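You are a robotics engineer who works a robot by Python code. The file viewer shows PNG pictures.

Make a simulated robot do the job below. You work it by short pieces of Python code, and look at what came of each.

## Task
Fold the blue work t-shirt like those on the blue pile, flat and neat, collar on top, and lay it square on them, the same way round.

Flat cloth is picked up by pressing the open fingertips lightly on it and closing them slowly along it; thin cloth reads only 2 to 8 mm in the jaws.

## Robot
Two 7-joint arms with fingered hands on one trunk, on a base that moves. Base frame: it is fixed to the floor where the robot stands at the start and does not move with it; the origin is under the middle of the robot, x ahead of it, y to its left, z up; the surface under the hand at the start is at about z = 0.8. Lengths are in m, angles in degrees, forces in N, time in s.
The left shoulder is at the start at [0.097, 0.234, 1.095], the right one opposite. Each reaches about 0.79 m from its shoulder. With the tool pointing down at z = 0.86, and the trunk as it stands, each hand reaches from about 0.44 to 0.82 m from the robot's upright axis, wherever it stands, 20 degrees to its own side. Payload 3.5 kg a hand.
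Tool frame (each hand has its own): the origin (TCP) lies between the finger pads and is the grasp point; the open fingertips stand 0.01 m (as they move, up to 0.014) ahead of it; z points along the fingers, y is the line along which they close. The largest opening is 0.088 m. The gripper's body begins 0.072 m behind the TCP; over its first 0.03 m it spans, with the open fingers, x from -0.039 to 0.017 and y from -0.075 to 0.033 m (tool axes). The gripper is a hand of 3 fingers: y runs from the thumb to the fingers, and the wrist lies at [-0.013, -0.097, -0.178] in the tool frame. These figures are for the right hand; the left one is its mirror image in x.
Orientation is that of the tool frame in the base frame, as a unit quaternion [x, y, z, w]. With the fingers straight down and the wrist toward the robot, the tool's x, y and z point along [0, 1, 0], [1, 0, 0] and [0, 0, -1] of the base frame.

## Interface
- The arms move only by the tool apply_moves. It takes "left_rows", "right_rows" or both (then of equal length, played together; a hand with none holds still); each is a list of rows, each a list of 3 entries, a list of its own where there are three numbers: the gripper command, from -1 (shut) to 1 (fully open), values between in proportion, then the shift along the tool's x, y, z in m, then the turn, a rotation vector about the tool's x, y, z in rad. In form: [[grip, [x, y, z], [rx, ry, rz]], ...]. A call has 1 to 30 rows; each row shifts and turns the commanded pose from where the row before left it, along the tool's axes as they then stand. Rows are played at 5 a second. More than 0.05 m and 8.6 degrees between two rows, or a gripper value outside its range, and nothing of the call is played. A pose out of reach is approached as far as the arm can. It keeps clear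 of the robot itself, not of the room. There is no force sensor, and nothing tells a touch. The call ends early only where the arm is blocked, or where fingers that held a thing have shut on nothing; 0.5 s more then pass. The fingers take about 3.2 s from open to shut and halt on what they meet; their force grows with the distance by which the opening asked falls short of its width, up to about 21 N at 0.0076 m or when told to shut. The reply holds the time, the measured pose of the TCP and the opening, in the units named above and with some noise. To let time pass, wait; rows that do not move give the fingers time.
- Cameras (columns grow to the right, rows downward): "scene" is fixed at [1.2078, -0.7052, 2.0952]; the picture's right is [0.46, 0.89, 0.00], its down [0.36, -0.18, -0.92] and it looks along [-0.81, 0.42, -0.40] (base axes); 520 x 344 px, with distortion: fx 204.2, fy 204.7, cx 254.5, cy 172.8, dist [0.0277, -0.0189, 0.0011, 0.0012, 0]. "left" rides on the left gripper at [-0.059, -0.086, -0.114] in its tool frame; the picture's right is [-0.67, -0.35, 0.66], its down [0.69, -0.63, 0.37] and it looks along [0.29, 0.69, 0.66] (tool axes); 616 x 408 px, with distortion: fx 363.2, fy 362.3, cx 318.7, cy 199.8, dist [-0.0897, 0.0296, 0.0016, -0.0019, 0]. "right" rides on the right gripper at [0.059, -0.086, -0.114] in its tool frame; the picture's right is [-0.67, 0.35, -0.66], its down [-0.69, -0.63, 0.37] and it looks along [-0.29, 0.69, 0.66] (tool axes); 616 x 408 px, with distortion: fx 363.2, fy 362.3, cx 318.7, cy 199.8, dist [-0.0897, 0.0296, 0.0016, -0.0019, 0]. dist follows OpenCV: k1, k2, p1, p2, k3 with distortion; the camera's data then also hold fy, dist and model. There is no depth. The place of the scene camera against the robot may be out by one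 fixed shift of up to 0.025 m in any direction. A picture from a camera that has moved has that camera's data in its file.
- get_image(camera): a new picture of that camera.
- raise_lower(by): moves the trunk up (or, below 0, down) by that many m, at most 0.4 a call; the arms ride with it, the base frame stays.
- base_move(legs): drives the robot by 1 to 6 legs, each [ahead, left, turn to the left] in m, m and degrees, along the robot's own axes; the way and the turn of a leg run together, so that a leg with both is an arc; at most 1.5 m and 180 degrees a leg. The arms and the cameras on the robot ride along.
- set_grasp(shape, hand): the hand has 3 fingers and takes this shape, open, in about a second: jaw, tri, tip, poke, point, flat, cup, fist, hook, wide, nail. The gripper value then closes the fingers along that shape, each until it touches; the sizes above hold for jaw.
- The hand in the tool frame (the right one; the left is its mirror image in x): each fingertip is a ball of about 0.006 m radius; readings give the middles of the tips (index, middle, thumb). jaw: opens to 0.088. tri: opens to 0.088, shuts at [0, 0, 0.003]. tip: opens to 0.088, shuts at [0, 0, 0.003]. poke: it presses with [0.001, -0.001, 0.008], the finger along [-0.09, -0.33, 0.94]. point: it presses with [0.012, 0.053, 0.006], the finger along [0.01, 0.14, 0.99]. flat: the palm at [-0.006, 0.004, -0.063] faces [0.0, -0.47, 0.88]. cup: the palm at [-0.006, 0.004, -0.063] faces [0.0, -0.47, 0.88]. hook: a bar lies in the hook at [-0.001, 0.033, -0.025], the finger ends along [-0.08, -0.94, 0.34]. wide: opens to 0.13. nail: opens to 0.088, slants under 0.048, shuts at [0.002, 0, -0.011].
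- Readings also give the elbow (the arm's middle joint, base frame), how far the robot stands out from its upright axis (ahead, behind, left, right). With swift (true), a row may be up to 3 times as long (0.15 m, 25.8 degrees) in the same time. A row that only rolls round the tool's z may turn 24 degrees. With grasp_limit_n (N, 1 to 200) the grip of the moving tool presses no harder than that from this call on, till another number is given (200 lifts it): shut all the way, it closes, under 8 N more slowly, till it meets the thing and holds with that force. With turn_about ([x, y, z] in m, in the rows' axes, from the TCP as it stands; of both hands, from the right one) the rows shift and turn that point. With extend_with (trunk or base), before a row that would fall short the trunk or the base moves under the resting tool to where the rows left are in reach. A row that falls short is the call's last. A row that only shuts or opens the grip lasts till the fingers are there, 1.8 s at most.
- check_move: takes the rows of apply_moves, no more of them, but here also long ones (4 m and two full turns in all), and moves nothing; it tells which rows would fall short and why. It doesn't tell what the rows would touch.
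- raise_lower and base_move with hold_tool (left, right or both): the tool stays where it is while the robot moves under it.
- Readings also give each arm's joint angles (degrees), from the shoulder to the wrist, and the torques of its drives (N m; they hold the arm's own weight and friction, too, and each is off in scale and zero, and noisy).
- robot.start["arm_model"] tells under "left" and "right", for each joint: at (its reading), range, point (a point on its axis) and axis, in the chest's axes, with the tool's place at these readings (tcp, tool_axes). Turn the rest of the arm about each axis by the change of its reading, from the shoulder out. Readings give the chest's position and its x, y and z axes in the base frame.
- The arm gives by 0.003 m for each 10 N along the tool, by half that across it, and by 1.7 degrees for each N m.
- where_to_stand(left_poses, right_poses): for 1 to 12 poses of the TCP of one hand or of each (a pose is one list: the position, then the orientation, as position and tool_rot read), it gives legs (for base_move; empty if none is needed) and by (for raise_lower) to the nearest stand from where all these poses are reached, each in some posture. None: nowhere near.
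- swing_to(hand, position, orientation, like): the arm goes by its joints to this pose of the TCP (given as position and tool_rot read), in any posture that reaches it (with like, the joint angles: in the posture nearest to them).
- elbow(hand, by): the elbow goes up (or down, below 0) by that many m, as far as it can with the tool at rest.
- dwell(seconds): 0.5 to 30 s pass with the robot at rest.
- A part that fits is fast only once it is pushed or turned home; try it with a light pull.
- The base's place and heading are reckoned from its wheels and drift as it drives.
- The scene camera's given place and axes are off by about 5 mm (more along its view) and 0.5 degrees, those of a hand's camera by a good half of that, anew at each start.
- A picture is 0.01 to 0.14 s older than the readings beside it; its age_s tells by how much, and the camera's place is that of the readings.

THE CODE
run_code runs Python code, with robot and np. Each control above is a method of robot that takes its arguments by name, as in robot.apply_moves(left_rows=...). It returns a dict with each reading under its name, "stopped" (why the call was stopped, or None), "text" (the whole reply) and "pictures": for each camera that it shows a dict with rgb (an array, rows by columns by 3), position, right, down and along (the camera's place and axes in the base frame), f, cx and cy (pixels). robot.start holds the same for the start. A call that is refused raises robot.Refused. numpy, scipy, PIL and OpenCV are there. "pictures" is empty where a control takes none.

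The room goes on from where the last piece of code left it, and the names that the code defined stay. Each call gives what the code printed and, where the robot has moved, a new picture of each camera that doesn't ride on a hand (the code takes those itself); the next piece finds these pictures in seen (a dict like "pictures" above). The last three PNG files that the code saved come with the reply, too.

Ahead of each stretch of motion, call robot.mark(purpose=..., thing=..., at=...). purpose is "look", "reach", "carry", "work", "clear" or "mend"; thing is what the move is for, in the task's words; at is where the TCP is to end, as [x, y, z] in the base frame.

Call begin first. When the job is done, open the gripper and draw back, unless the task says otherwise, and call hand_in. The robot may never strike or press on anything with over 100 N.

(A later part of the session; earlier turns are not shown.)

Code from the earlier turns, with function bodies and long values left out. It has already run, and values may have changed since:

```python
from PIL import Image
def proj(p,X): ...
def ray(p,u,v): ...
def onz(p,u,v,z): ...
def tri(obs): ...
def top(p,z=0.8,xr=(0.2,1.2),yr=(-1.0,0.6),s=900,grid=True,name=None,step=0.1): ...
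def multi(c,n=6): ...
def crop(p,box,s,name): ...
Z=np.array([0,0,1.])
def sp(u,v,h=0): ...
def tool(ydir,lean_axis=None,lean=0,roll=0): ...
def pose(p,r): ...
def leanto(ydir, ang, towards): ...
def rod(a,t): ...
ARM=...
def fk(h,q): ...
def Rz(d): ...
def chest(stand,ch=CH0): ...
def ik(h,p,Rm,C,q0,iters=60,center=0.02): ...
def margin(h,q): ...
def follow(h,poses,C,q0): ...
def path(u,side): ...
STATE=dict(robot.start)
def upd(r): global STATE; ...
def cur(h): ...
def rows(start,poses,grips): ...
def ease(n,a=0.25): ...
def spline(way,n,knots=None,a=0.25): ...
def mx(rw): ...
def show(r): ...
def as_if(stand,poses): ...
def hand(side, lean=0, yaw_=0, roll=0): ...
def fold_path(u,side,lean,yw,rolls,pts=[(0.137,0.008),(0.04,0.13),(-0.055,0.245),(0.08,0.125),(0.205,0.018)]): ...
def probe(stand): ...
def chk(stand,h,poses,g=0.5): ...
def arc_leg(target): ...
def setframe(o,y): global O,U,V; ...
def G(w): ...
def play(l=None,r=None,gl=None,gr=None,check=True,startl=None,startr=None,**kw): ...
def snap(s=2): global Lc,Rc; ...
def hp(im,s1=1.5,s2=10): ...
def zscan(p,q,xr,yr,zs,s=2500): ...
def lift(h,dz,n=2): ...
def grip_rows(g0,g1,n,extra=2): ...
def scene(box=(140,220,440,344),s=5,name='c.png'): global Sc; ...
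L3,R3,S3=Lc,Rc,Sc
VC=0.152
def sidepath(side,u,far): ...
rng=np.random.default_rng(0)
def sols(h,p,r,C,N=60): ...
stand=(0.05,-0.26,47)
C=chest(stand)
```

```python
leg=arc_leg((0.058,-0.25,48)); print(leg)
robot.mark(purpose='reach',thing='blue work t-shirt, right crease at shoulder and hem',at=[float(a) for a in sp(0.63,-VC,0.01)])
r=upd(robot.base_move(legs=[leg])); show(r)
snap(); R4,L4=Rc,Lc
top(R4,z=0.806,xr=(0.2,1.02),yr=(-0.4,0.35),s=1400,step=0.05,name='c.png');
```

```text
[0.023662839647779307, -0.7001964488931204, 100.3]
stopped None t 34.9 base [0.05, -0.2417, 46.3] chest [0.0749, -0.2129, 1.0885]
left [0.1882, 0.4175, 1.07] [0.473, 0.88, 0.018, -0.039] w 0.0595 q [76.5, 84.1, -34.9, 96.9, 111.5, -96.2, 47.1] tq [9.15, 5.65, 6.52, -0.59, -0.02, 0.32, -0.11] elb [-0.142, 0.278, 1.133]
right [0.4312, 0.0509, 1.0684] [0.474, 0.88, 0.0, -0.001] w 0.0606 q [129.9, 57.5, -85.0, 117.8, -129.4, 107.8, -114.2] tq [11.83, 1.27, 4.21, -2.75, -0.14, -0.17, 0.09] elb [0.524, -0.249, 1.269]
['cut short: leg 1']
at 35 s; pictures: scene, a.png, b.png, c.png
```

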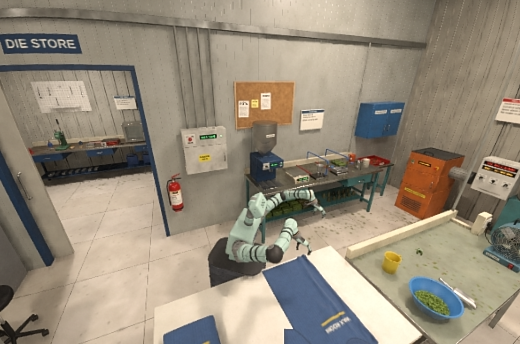

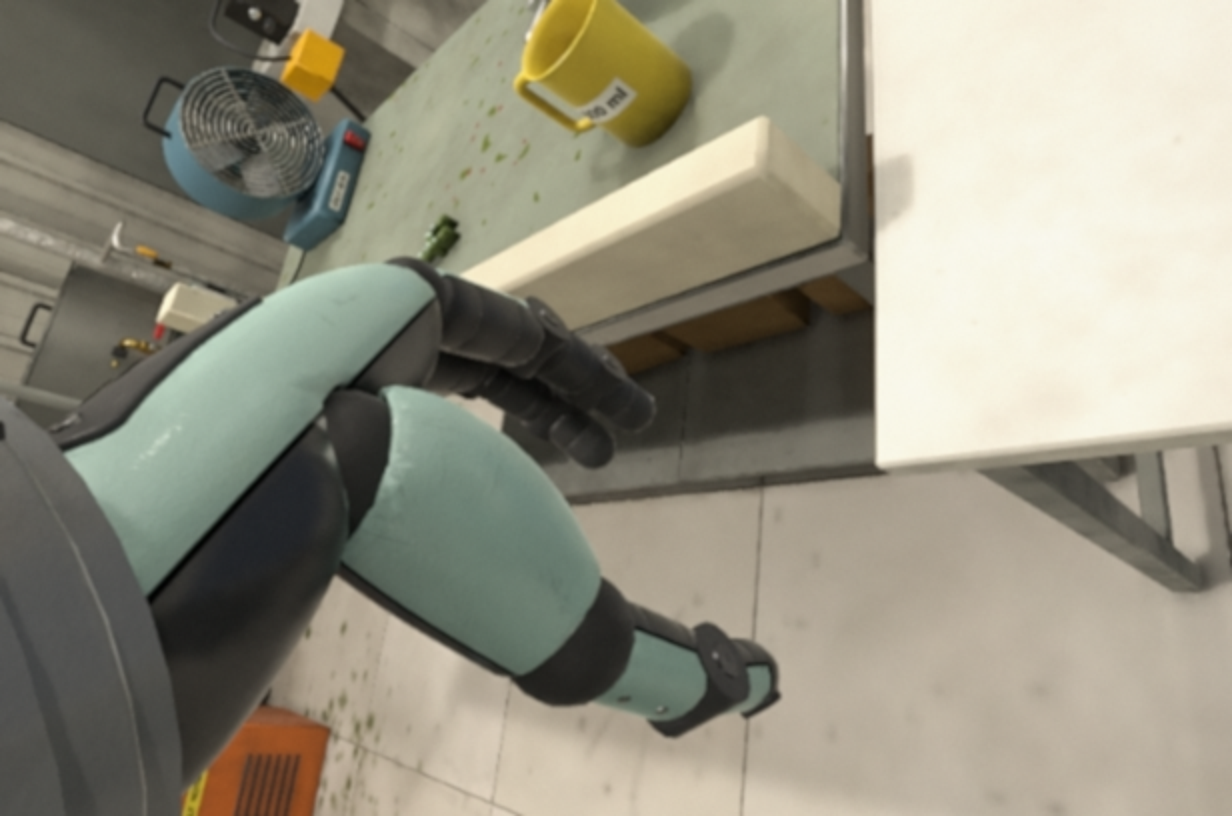

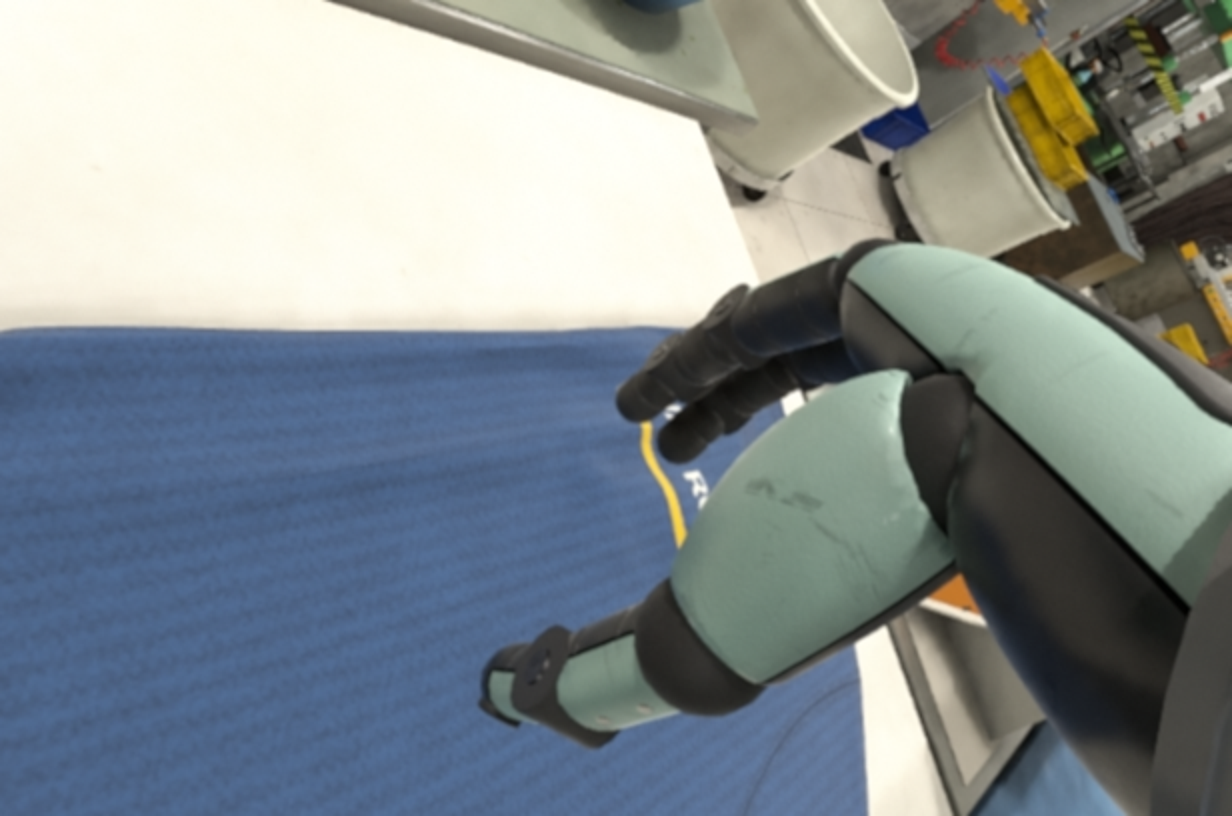

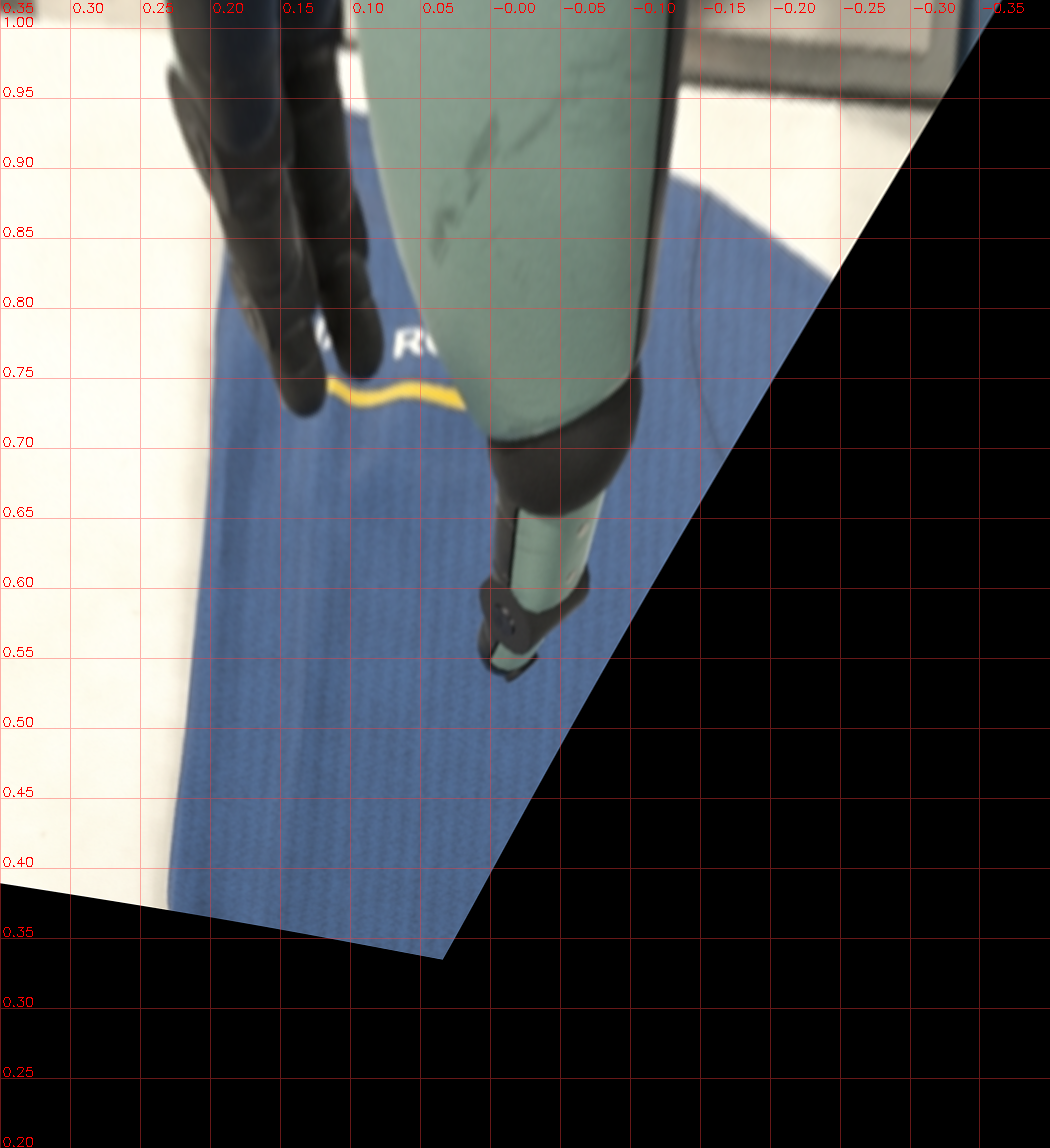

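```python
print(STATE['text'])
scene(box=(170,190,370,320),s=7)
setframe([0.268,0.095,0.8],-4.0)
b=STATE['robot x, y, heading']; C=(np.array(STATE['chest position']),np.array(STATE['chest axes']).T)
o=follow('right',sidepath(-1,0.63,True),C,np.array([60.8,59,-23.8,44.9,92.2,-59.7,-46.7])); print('far',[round(float(a[1]),3) for a in o],[a[0].round(0).tolist() for a in o])
o=follow('left',sidepath(-1,0.04,False),C,np.array([118,1,-91,106,-140,130,-57.])); print('near',[round(float(a[1]),3) for a in o],[a[0].round(0).tolist() for a in o])
```

```text
time_s: 34.9
left_position: [0.1882, 0.4175, 1.07]
left_tool_rot: [0.473, 0.88, 0.018, -0.039]
left_gripper_width: 0.0595
left_shape: jaw
left_fingertips: [[-0.0048, 0.036, 0.0035], [0.009, 0.0355, 0.0027], [-0.0004, -0.0347, 0.0032]]
left_joint angles: [76.5, 84.1, -34.9, 96.9, 111.5, -96.2, 47.1]
left_joint torques: [9.15, 5.65, 6.52, -0.59, -0.02, 0.32, -0.11]
left_elbow: [-0.142, 0.278, 1.133]
right_position: [0.4312, 0.0509, 1.0684]
right_tool_rot: [0.474, 0.88, 0.0, -0.001]
right_gripper_width: 0.0606
right_shape: jaw
right_fingertips: [[0.0055, 0.0361, 0.0034], [-0.0085, 0.0363, 0.0031], [0.0, -0.0362, 0.0028]]
right_joint angles: [129.9, 57.5, -85.0, 117.8, -129.4, 107.8, -114.2]
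right_joint torques: [11.83, 1.27, 4.21, -2.75, -0.14, -0.17, 0.09]
right_elbow: [0.524, -0.249, 1.269]
trunk travel left (down, up): [-0.169, 0.285]
robot x, y, heading: [0.05, -0.2417, 46.3]
stands out: [0.63, 0.25, 0.56, 0.41]
chest position: [0.0749, -0.2129, 1.0885]
chest axes: [[0.6754, 0.7049, -0.2168], [-0.7222, 0.6917, -0.0007], [0.1494, 0.157, 0.9762]]
cut short: leg 1
far [0.0, 0.0, 0.0, 0.0, 0.0, 0.0] [[56.0, 63.0, -25.0, 58.0, 87.0, -59.0, -33.0], [52.0, 59.0, -24.0, 54.0, 86.0, -51.0, -39.0], [59.0, 56.0, -22.0, 62.0, 64.0, -32.0, -24.0], [74.0, 37.0, -13.0, 43.0, 27.0, -14.0, -13.0], [58.0, 61.0, -34.0, 59.0, 78.0, -30.0, -30.0], [49.0, 68.0, -33.0, 60.0, 98.0, -41.0, -42.0]]
near [0.0, 0.0, 0.0, 0.0, 0.0, 0.0] [[123.0, 8.0, -95.0, 115.0, -132.0, 119.0, -50.0], [122.0, 1.0, -102.0, 111.0, -130.0, 111.0, -42.0], [138.0, 27.0, -103.0, 121.0, -122.0, 109.0, -60.0], [146.0, 43.0, -110.0, 116.0, -124.0, 107.0, -82.0], [132.0, 16.0, -104.0, 119.0, -125.0, 107.0, -49.0], [128.0, -3.0, -101.0, 110.0, -122.0, 106.0, -39.0]]
at 35 s; pictures: c.png
```

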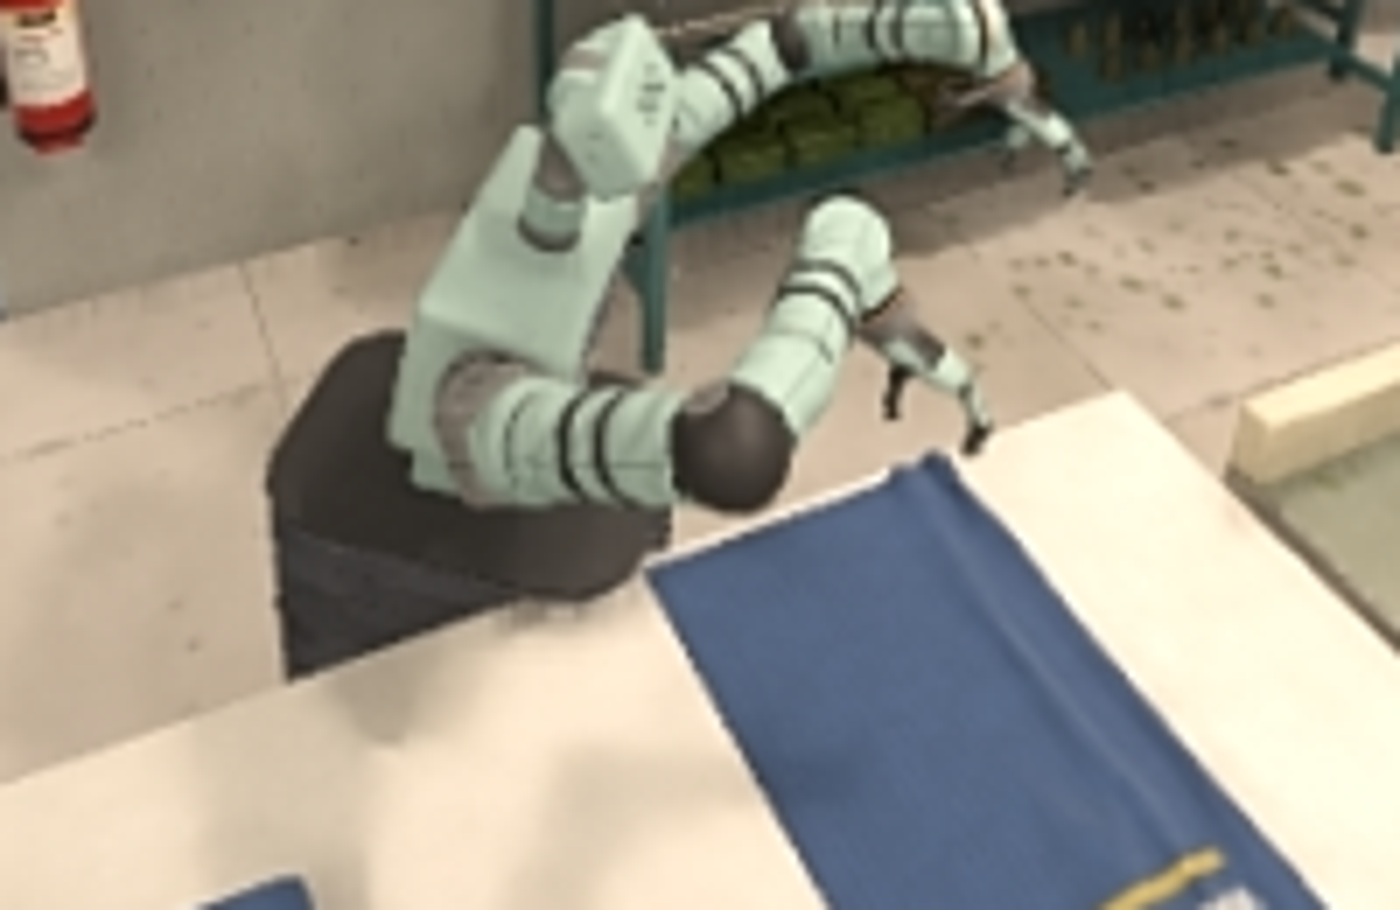

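```python
def Cnow(): return (np.array(STATE['chest position']),np.array(STATE['chest axes']).T)
def preview(h,q1,n=11):
    C=Cnow(); q0=np.array(STATE[h+'_joint angles'])
    for t in np.linspace(0,1,n):
        P_,R,pts,_=fk(h,q0+(q1-q0)*t); P_=C[1]@P_+C[0]; pts=pts@C[1].T+C[0]; Rw=C[1]@R
        cam=P_+Rw@np.array([0.059 if h=='right' else -0.059,-0.086,-0.114])
        print('  tcp',P_.round(2),'cam',cam.round(2),'wr',pts[5].round(2),'el',pts[3].round(2))
hr=(sp(0.6,-VC,0.13),hand(-1,25,5)); hl=(sp(0.05,-VC+0.07,0.13),hand(-1,0,0))
qr,e,_=ik('right',hr[0],hr[1].as_matrix(),Cnow(),[60,62,-25,55,87,-62,-25],center=0); print(qr.round(0),e); preview('right',qr)
ql,e,_=ik('left',hl[0],hl[1].as_matrix(),Cnow(),[128,20,-95,118,-132,119,-60],center=0); print(ql.round(0),e); preview('left',ql)
```

```text
[ 58.  69. -24.  68.  92. -71. -20.] 4.66109615470414e-08
  tcp [0.43 0.05 1.07] cam [0.32 0.05 1.19] wr [ 0.35 -0.02  1.25] el [ 0.52 -0.25  1.27]
  tcp [0.38 0.07 1.06] cam [0.33 0.06 1.21] wr [ 0.39 -0.01  1.25] el [ 0.54 -0.25  1.24]
  tcp [0.34 0.1  1.1 ] cam [0.37 0.08 1.25] wr [0.43 0.   1.25] el [ 0.55 -0.25  1.22]
  tcp [0.33 0.13 1.17] cam [0.43 0.09 1.28] wr [0.47 0.   1.25] el [ 0.57 -0.26  1.19]
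  tcp [0.39 0.16 1.24] cam [0.52 0.08 1.28] wr [ 0.52 -0.    1.24] el [ 0.57 -0.27  1.16]
  tcp [0.5  0.17 1.29] cam [0.61 0.06 1.26] wr [ 0.57 -0.01  1.22] el [ 0.58 -0.29  1.14]
  tcp [0.65 0.15 1.28] cam [0.69 0.03 1.21] wr [ 0.62 -0.03  1.2 ] el [ 0.59 -0.3   1.11]
  tcp [0.77 0.11 1.22] cam [ 0.74 -0.02  1.14] wr [ 0.66 -0.06  1.18] el [ 0.59 -0.32  1.09]
  tcp [0.86 0.04 1.12] cam [ 0.76 -0.07  1.08] wr [ 0.71 -0.09  1.15] el [ 0.59 -0.34  1.07]
  tcp [ 0.88 -0.03  1.01] cam [ 0.75 -0.12  1.03] wr [ 0.75 -0.14  1.13] el [ 0.58 -0.36  1.05]
  tcp [ 0.86 -0.1   0.93] cam [ 0.74 -0.17  1.01] wr [ 0.78 -0.18  1.1 ] el [ 0.58 -0.38  1.04]
[ 128.   23.  -93.  118. -129.  119.  -63.] 9.832960919172358e-11
  tcp [0.19 0.41 1.07] cam [0.15 0.31 1.18] wr [0.11 0.36 1.25] el [-0.14  0.28  1.13]
  tcp [0.27 0.42 1.1 ] cam [0.2  0.3  1.16] wr [0.15 0.33 1.24] el [-0.11  0.29  1.13]
  tcp [0.36 0.39 1.16] cam [0.25 0.28 1.15] wr [0.2  0.3  1.23] el [-0.07  0.29  1.13]
  tcp [0.43 0.31 1.21] cam [0.3  0.25 1.15] wr [0.24 0.25 1.22] el [-0.03  0.29  1.13]
  tcp [0.47 0.18 1.24] cam [0.35 0.21 1.16] wr [0.27 0.2  1.21] el [0.   0.29 1.14]
  tcp [0.46 0.04 1.22] cam [0.38 0.15 1.16] wr [0.29 0.15 1.21] el [0.04 0.27 1.16]
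  tcp [ 0.42 -0.07  1.16] cam [0.4  0.08 1.15] wr [0.31 0.09 1.19] el [0.07 0.26 1.17]
  tcp [ 0.37 -0.12  1.06] cam [0.4  0.02 1.13] wr [0.32 0.04 1.18] el [0.1  0.24 1.19]
  tcp [ 0.33 -0.1   0.98] cam [ 0.39 -0.03  1.1 ] wr [ 0.31 -0.01  1.16] el [0.13 0.21 1.2 ]
  tcp [ 0.31 -0.05  0.93] cam [ 0.38 -0.06  1.07] wr [ 0.31 -0.05  1.13] el [0.16 0.18 1.22]
  tcp [0.31 0.01 0.93] cam [ 0.37 -0.08  1.04] wr [ 0.29 -0.09  1.11] el [0.17 0.14 1.23]
at 35 s; pictures: none, as the robot has not moved
```

```python
robot.mark(purpose='reach',thing='blue work t-shirt, right crease at the shoulder',at=[float(a) for a in sp(0.63,-VC,0.01)])
r=upd(robot.swing_to(hand='right',position=[float(a) for a in hr[0]],orientation=[float(a) for a in hr[1].as_quat()],like=[float(a) for a in qr])); show(r)
robot.mark(purpose='reach',thing='blue work t-shirt, right crease at the hem',at=[float(a) for a in sp(0.04,-VC,0.01)])
r=upd(robot.swing_to(hand='left',position=[float(a) for a in hl[0]],orientation=[float(a) for a in hl[1].as_quat()],like=[float(a) for a in ql])); show(r)
snap(); L5,R5=Lc,Rc
a=top(R5,z=0.805,xr=(0.6,1.0),yr=(-0.3,0.3),s=1700,step=0.05);b=top(L5,z=0.804,xr=(0.2,0.6),yr=(-0.3,0.3),s=1700,step=0.05)
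Image.fromarray(np.vstack([a,b])).save('c.png')
```

```text
stopped None t 39.5 base [0.05, -0.2417, 46.3] chest [0.0757, -0.2135, 1.0884]
left [0.1887, 0.4169, 1.0703] [0.473, 0.88, 0.018, -0.04] w 0.0595 q [76.5, 84.2, -34.9, 97.0, 111.5, -96.2, 47.1] tq [9.41, 5.25, 6.5, -0.74, -0.01, 0.26, -0.05] elb [-0.142, 0.278, 1.133]
right [0.8561, -0.0979, 0.93] [0.078, 0.973, -0.016, 0.216] w 0.0606 q [57.0, 69.8, -23.3, 69.9, 92.4, -70.6, -18.5] tq [11.34, 9.52, 4.6, 1.93, 0.18, 0.24, 0.08] elb [0.579, -0.388, 1.039]
stopped None t 44.9 base [0.05, -0.2417, 46.3] chest [0.0771, -0.2146, 1.0878]
left [0.312, 0.01, 0.9302] [0.033, 0.999, 0.002, 0.0] w 0.0597 q [129.1, 23.0, -92.4, 118.8, -128.3, 119.7, -62.0] tq [9.66, 3.73, 4.93, -2.57, -0.06, 0.15, -0.1] elb [0.174, 0.144, 1.235]
right [0.8567, -0.0987, 0.9296] [0.078, 0.973, -0.016, 0.216] w 0.0606 q [57.0, 69.9, -23.3, 70.2, 92.4, -70.7, -18.3] tq [11.87, 8.96, 5.08, 1.87, 0.2, 0.26, 0.11] elb [0.579, -0.388, 1.039]
at 45 s; pictures: scene, a.png, b.png, c.png
```

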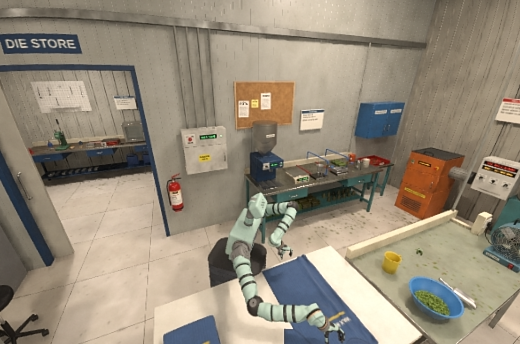

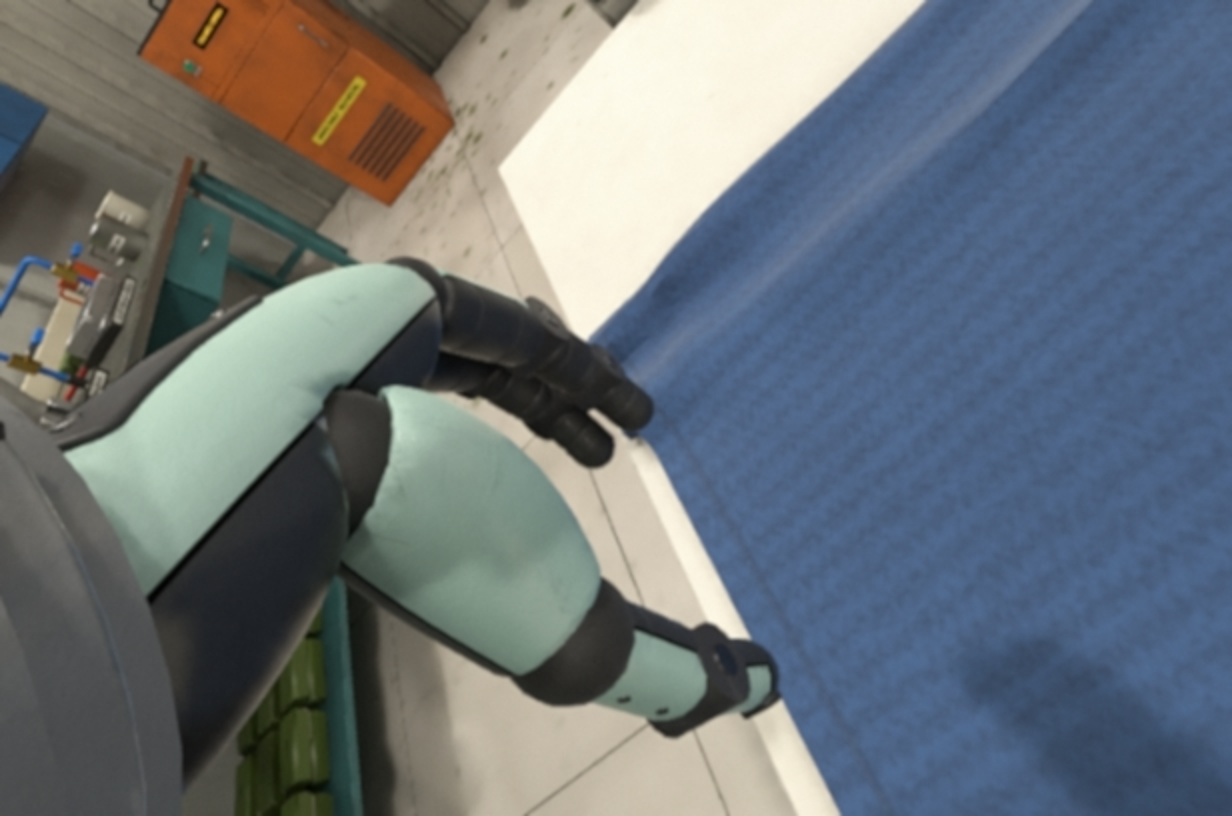

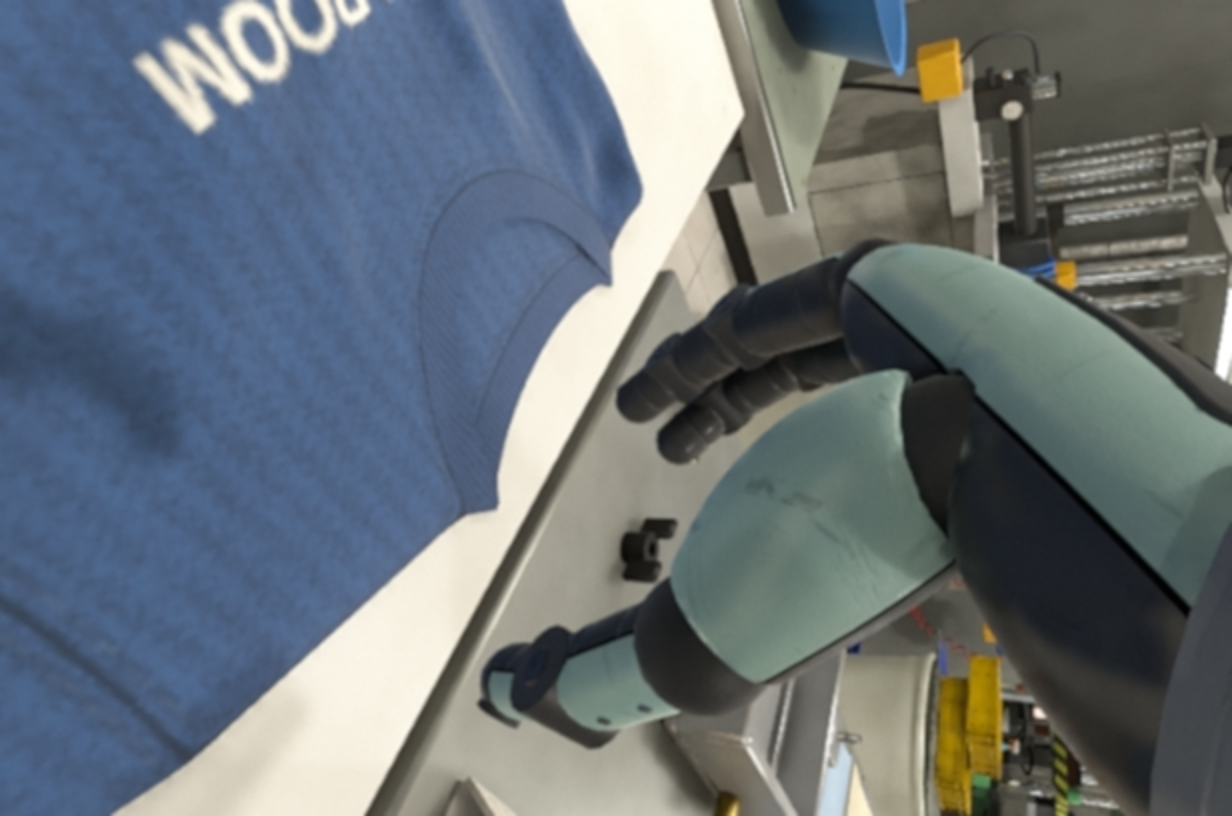

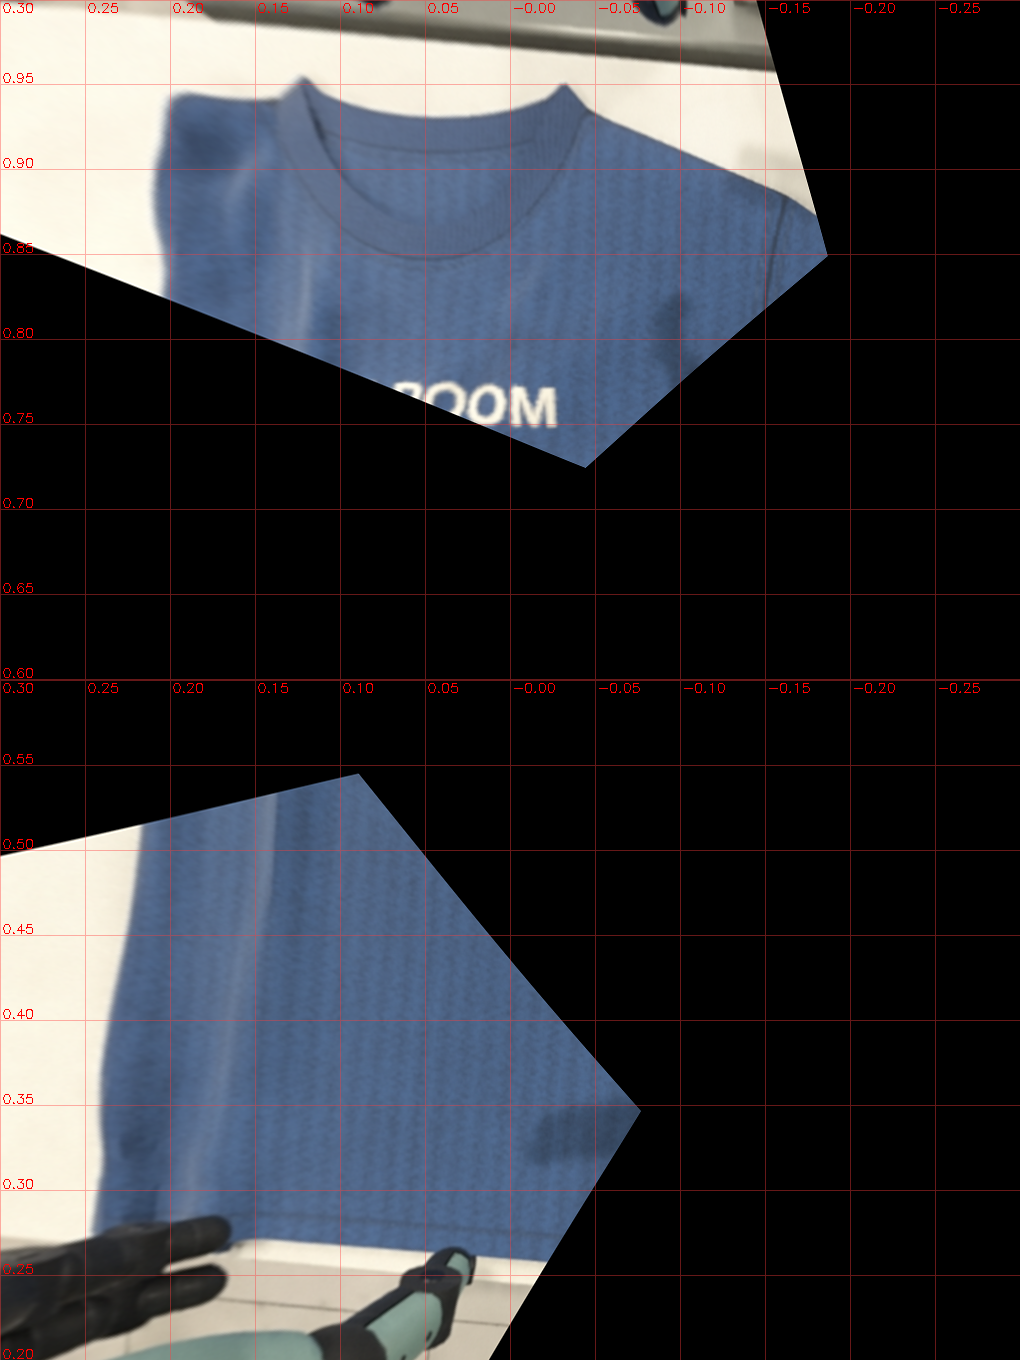

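```python
setframe([0.268,0.092,0.8],-4.0); VC=0.147
pr=(sp(0.623,-VC,0.0092),hand(-1,26,4,3)); pl=(sp(0.035,-VC,0.0085),hand(-1,0,0,0.7))
n=13
r=spline([cur('right'),(sp(0.621,-VC,0.04),hand(-1,26,4,2)),pr],n,a=0.45); l=spline([cur('left'),(sp(0.036,-VC+0.006,0.04),hand(-1,0,0,0)),pl],n,a=0.45)
g=list(np.linspace(G(0.06),G(0.04),6))+[G(0.04)]*(n-6)
robot.mark(purpose='reach',thing='blue work t-shirt, right crease at shoulder and hem',at=[float(a) for a in pr[0]])
play(l,r,g,g)
print(STATE['left_fingertips'],STATE['right_fingertips'])
snap()
```

```text
{'left_rows': (np.float64(0.0164), np.float64(0.3)), 'right_rows': (np.float64(0.014), np.float64(0.4))}
stopped None t 48.0 base [0.05, -0.2417, 46.3] chest [0.0753, -0.2159, 1.0897]
left [0.2918, -0.058, 0.8109] [0.037, 0.999, 0.003, 0.002] w 0.0403 q [117.5, 2.3, -100.1, 113.5, -137.1, 117.9, -44.7] tq [7.76, 2.91, 3.91, -0.19, 0.22, -0.05, -0.18] elb [0.232, 0.086, 1.14]
right [0.8783, -0.0986, 0.8113] [0.074, 0.971, 0.01, 0.228] w 0.0407 q [50.1, 59.0, -21.6, 56.7, 87.5, -53.0, -38.6] tq [10.2, 7.72, 2.63, 1.58, 0.15, -0.16, 0.18] elb [0.565, -0.367, 0.981]
["left joints allow a turn about the tool's z of: [70.0, -230.0]", "right joints allow a turn about the tool's z of: [150.0, -30.0]"]
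[[-0.0054, 0.0257, 0.0028], [0.0086, 0.0264, 0.0035], [0.0003, -0.0269, 0.0018]] [[0.0037, 0.0263, 0.0032], [-0.0086, 0.0255, 0.0026], [-0.0014, -0.0272, 0.0021]]
at 48 s; pictures: scene, a.png, b.png
```

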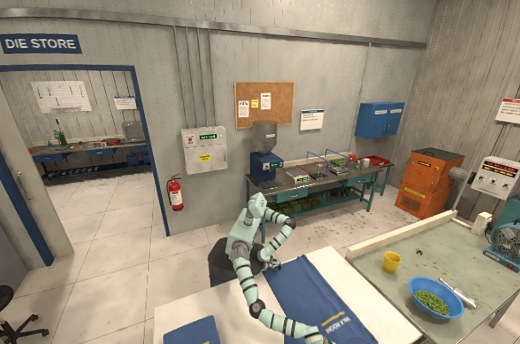

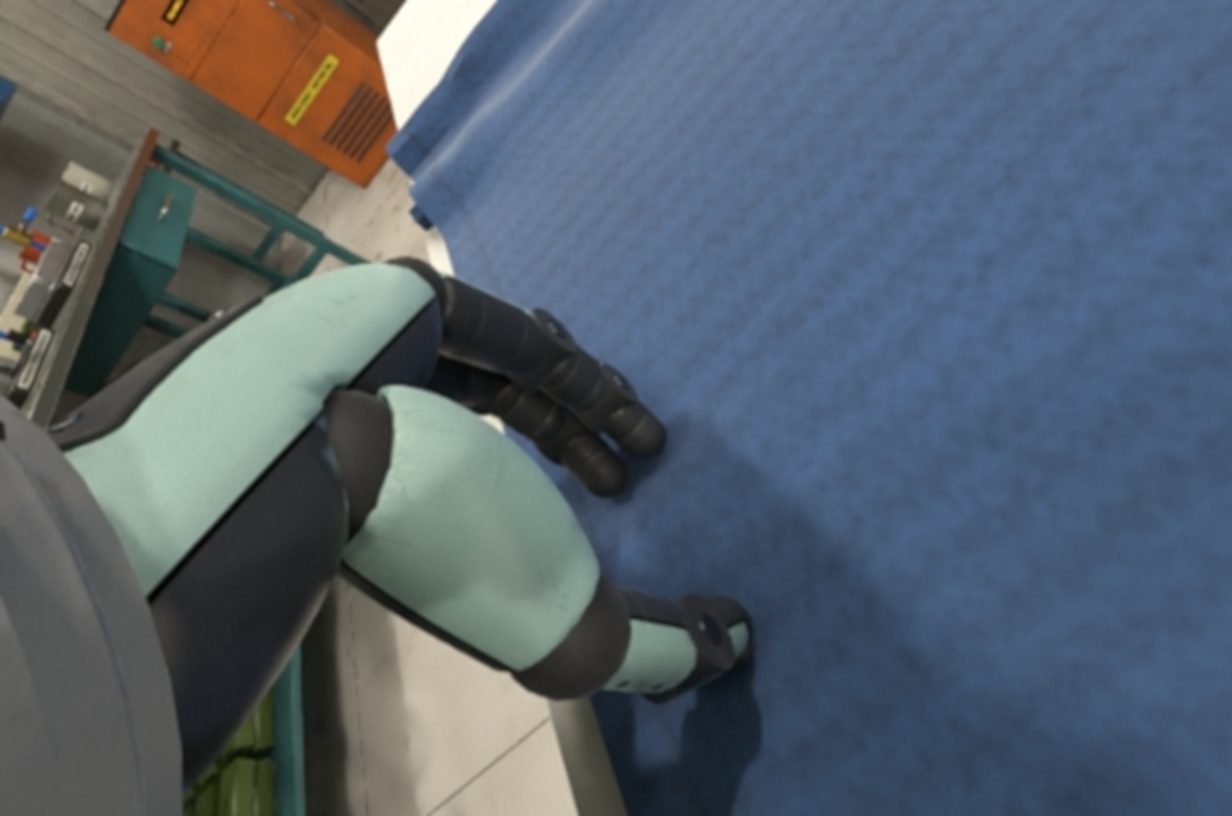

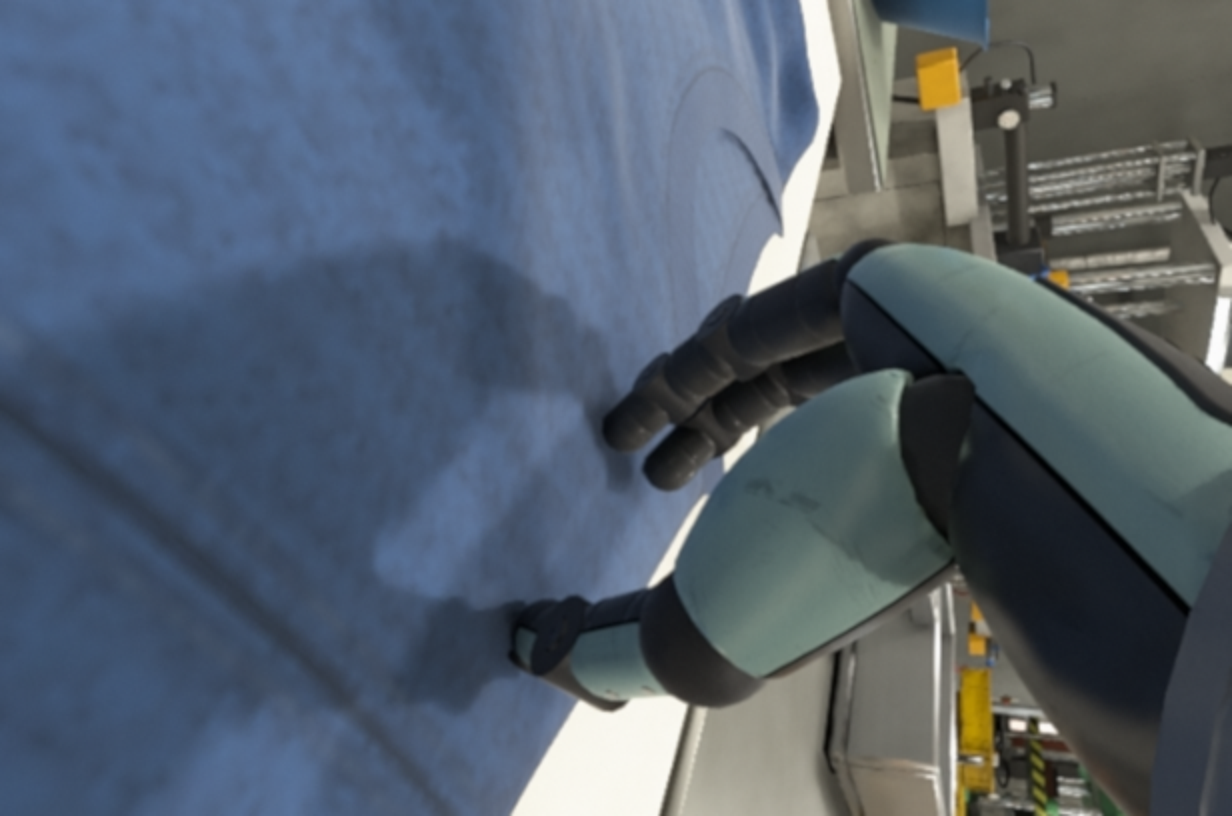

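```python
robot.mark(purpose='work',thing='blue work t-shirt, pinch the right crease',at=[float(a) for a in pr[0]])
rw=grip_rows(G(0.04),-1,9,2)
r=upd(robot.apply_moves(left_rows=rw,right_rows=rw)); show(r)
print(STATE['left_fingertips'],STATE['right_fingertips'])
snap()
```

```text
stopped stopped in row 11 (right hand): the held thing left the tool; the commanded pose is now the measured one t 52.1 base [0.05, -0.2417, 46.3] chest [0.0764, -0.2155, 1.0894]
left [0.2917, -0.0573, 0.8115] [0.037, 0.999, 0.003, 0.001] w 0.0044 q [117.7, 2.5, -99.9, 113.8, -137.0, 118.0, -44.7] tq [8.66, 3.48, 4.52, 0.04, -0.06, 0.06, -0.01] elb [0.232, 0.087, 1.141]
right [0.8774, -0.0989, 0.8122] [0.074, 0.971, 0.01, 0.227] w 0.0 q [49.8, 59.5, -21.5, 57.7, 87.4, -53.2, -37.7] tq [10.58, 10.01, 3.9, 2.74, 0.13, 0.17, 0.12] elb [0.565, -0.37, 0.981]
["left joints allow a turn about the tool's z of: [70.0, -230.0]", "right joints allow a turn about the tool's z of: [150.0, -30.0]", 'stopped in row 11 (right hand): the held thing left the tool; the commanded pose is now the measured one']
[[-0.0047, 0.0077, 0.0032], [0.0088, 0.0069, 0.0036], [0.0011, -0.003, 0.0009]] [[0.0054, -0.0013, 0.002], [-0.0106, -0.0005, 0.0028], [-0.0028, 0.009, -0.0019]]
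at 55 s; pictures: scene, a.png, b.png
```

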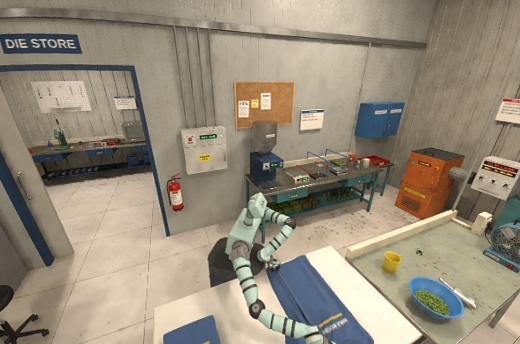

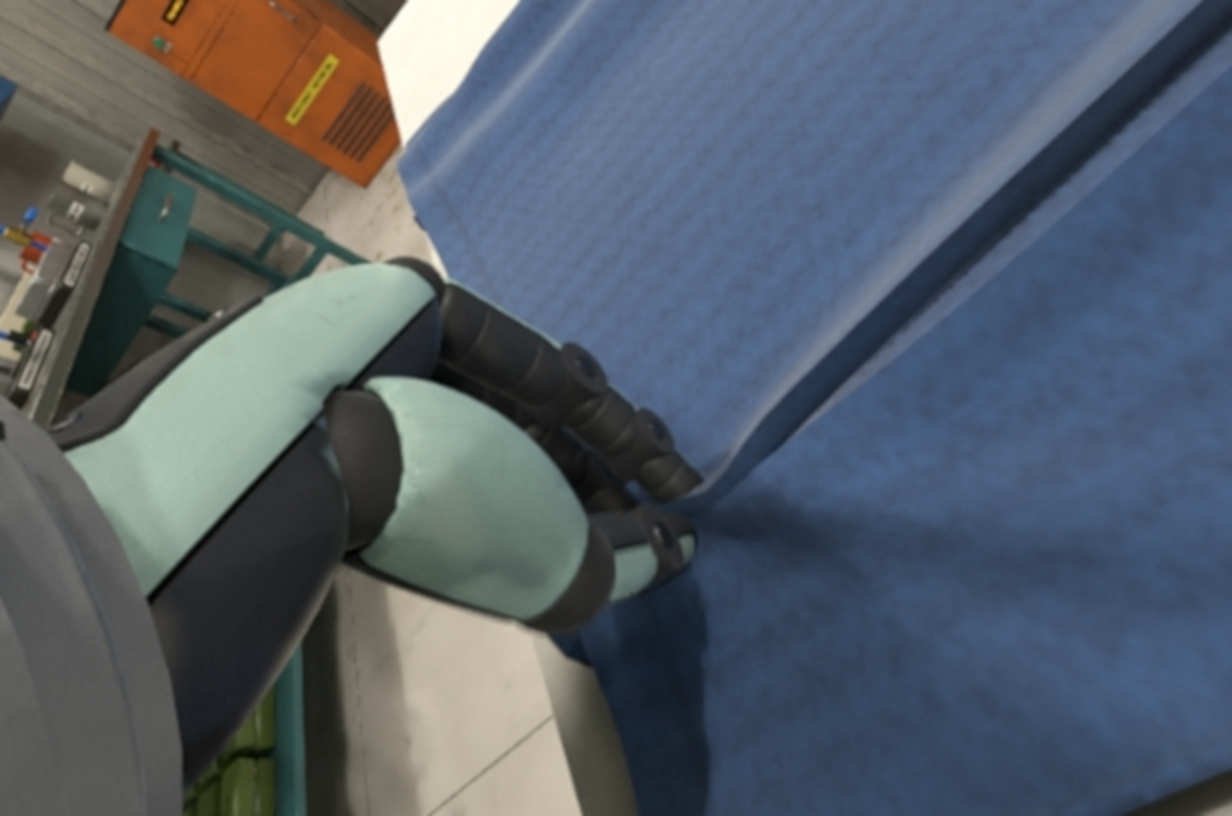

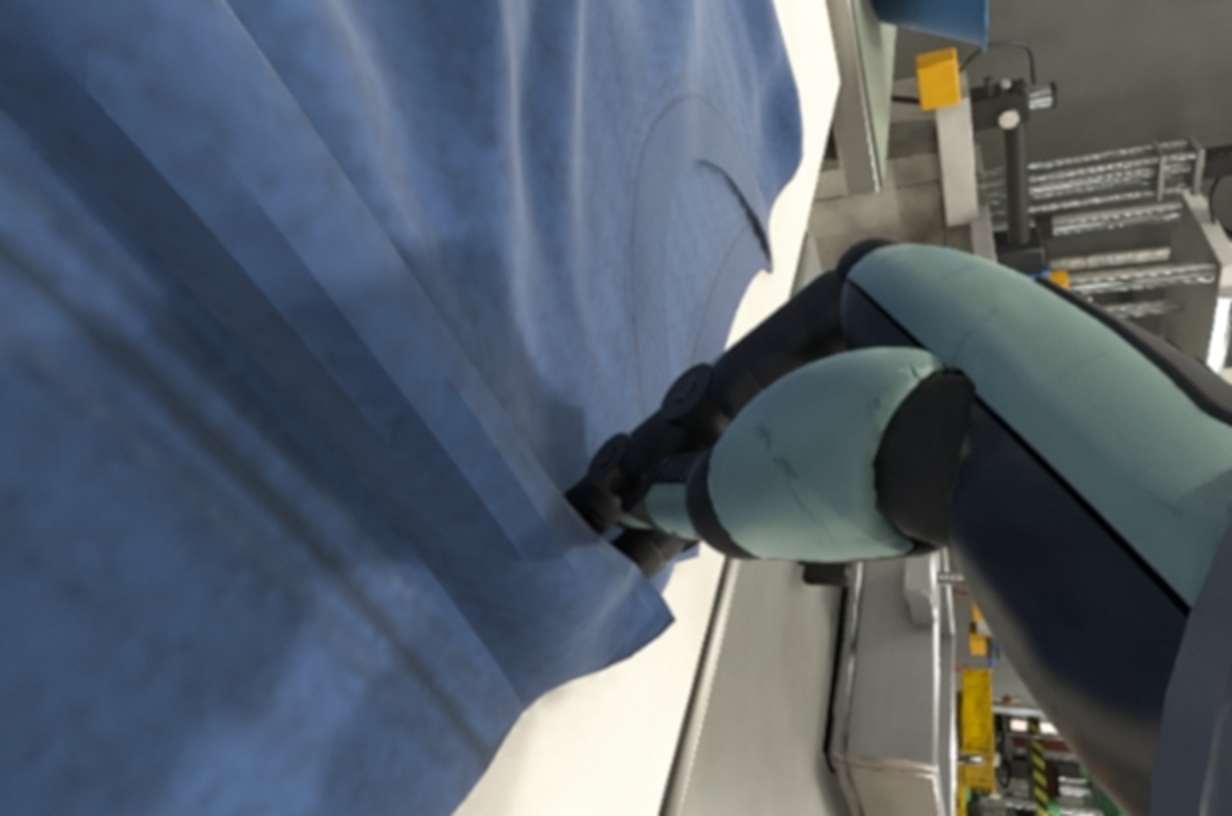

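```python
robot.mark(purpose='mend',thing='blue work t-shirt, pinch the right crease at the shoulder anew',at=[float(a) for a in pr[0]])
p0,r0=cur('right')
ps=[(p0+Z*z,r0) for z in (0.002,0.005,0.009,0.013,0.016,0.018,0.018,0.018)]
g=list(np.linspace(-0.7,G(0.056),8))
play(None,ps,None,g); print(STATE['left_fingertips'],STATE['right_fingertips']); snap()
top(Rc,z=0.806,xr=(0.75,1.0),yr=(-0.25,0.15),s=2500,step=0.05,name='c.png');
```

```text
{'right_rows': (np.float64(0.004), np.float64(0.0))}
stopped None t 58.3 base [0.05, -0.2417, 46.3] chest [0.0764, -0.2156, 1.0895]
left [0.2917, -0.0573, 0.8117] [0.037, 0.999, 0.003, 0.001] w 0.0023 q [117.7, 2.6, -99.9, 113.9, -136.9, 118.0, -44.6] tq [8.35, 3.16, 4.37, -0.4, -0.02, 0.02, -0.09] elb [0.232, 0.087, 1.141]
right [0.8781, -0.099, 0.8292] [0.074, 0.971, 0.01, 0.227] w 0.0549 q [50.5, 60.8, -21.4, 59.1, 88.0, -55.2, -35.8] tq [12.06, 9.5, 3.95, 2.68, 0.3, 0.33, 0.17] elb [0.568, -0.373, 0.989]
["right joints allow a turn about the tool's z of: [150.0, -30.0]"]
[[-0.0066, 0.0067, 0.0028], [0.0088, 0.0069, 0.0036], [0.0011, -0.003, 0.0009]] [[0.0065, 0.0345, 0.004], [-0.0095, 0.0344, 0.0034], [0.0006, -0.0359, 0.0018]]
at 59 s; pictures: scene, a.png, b.png, c.png
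```

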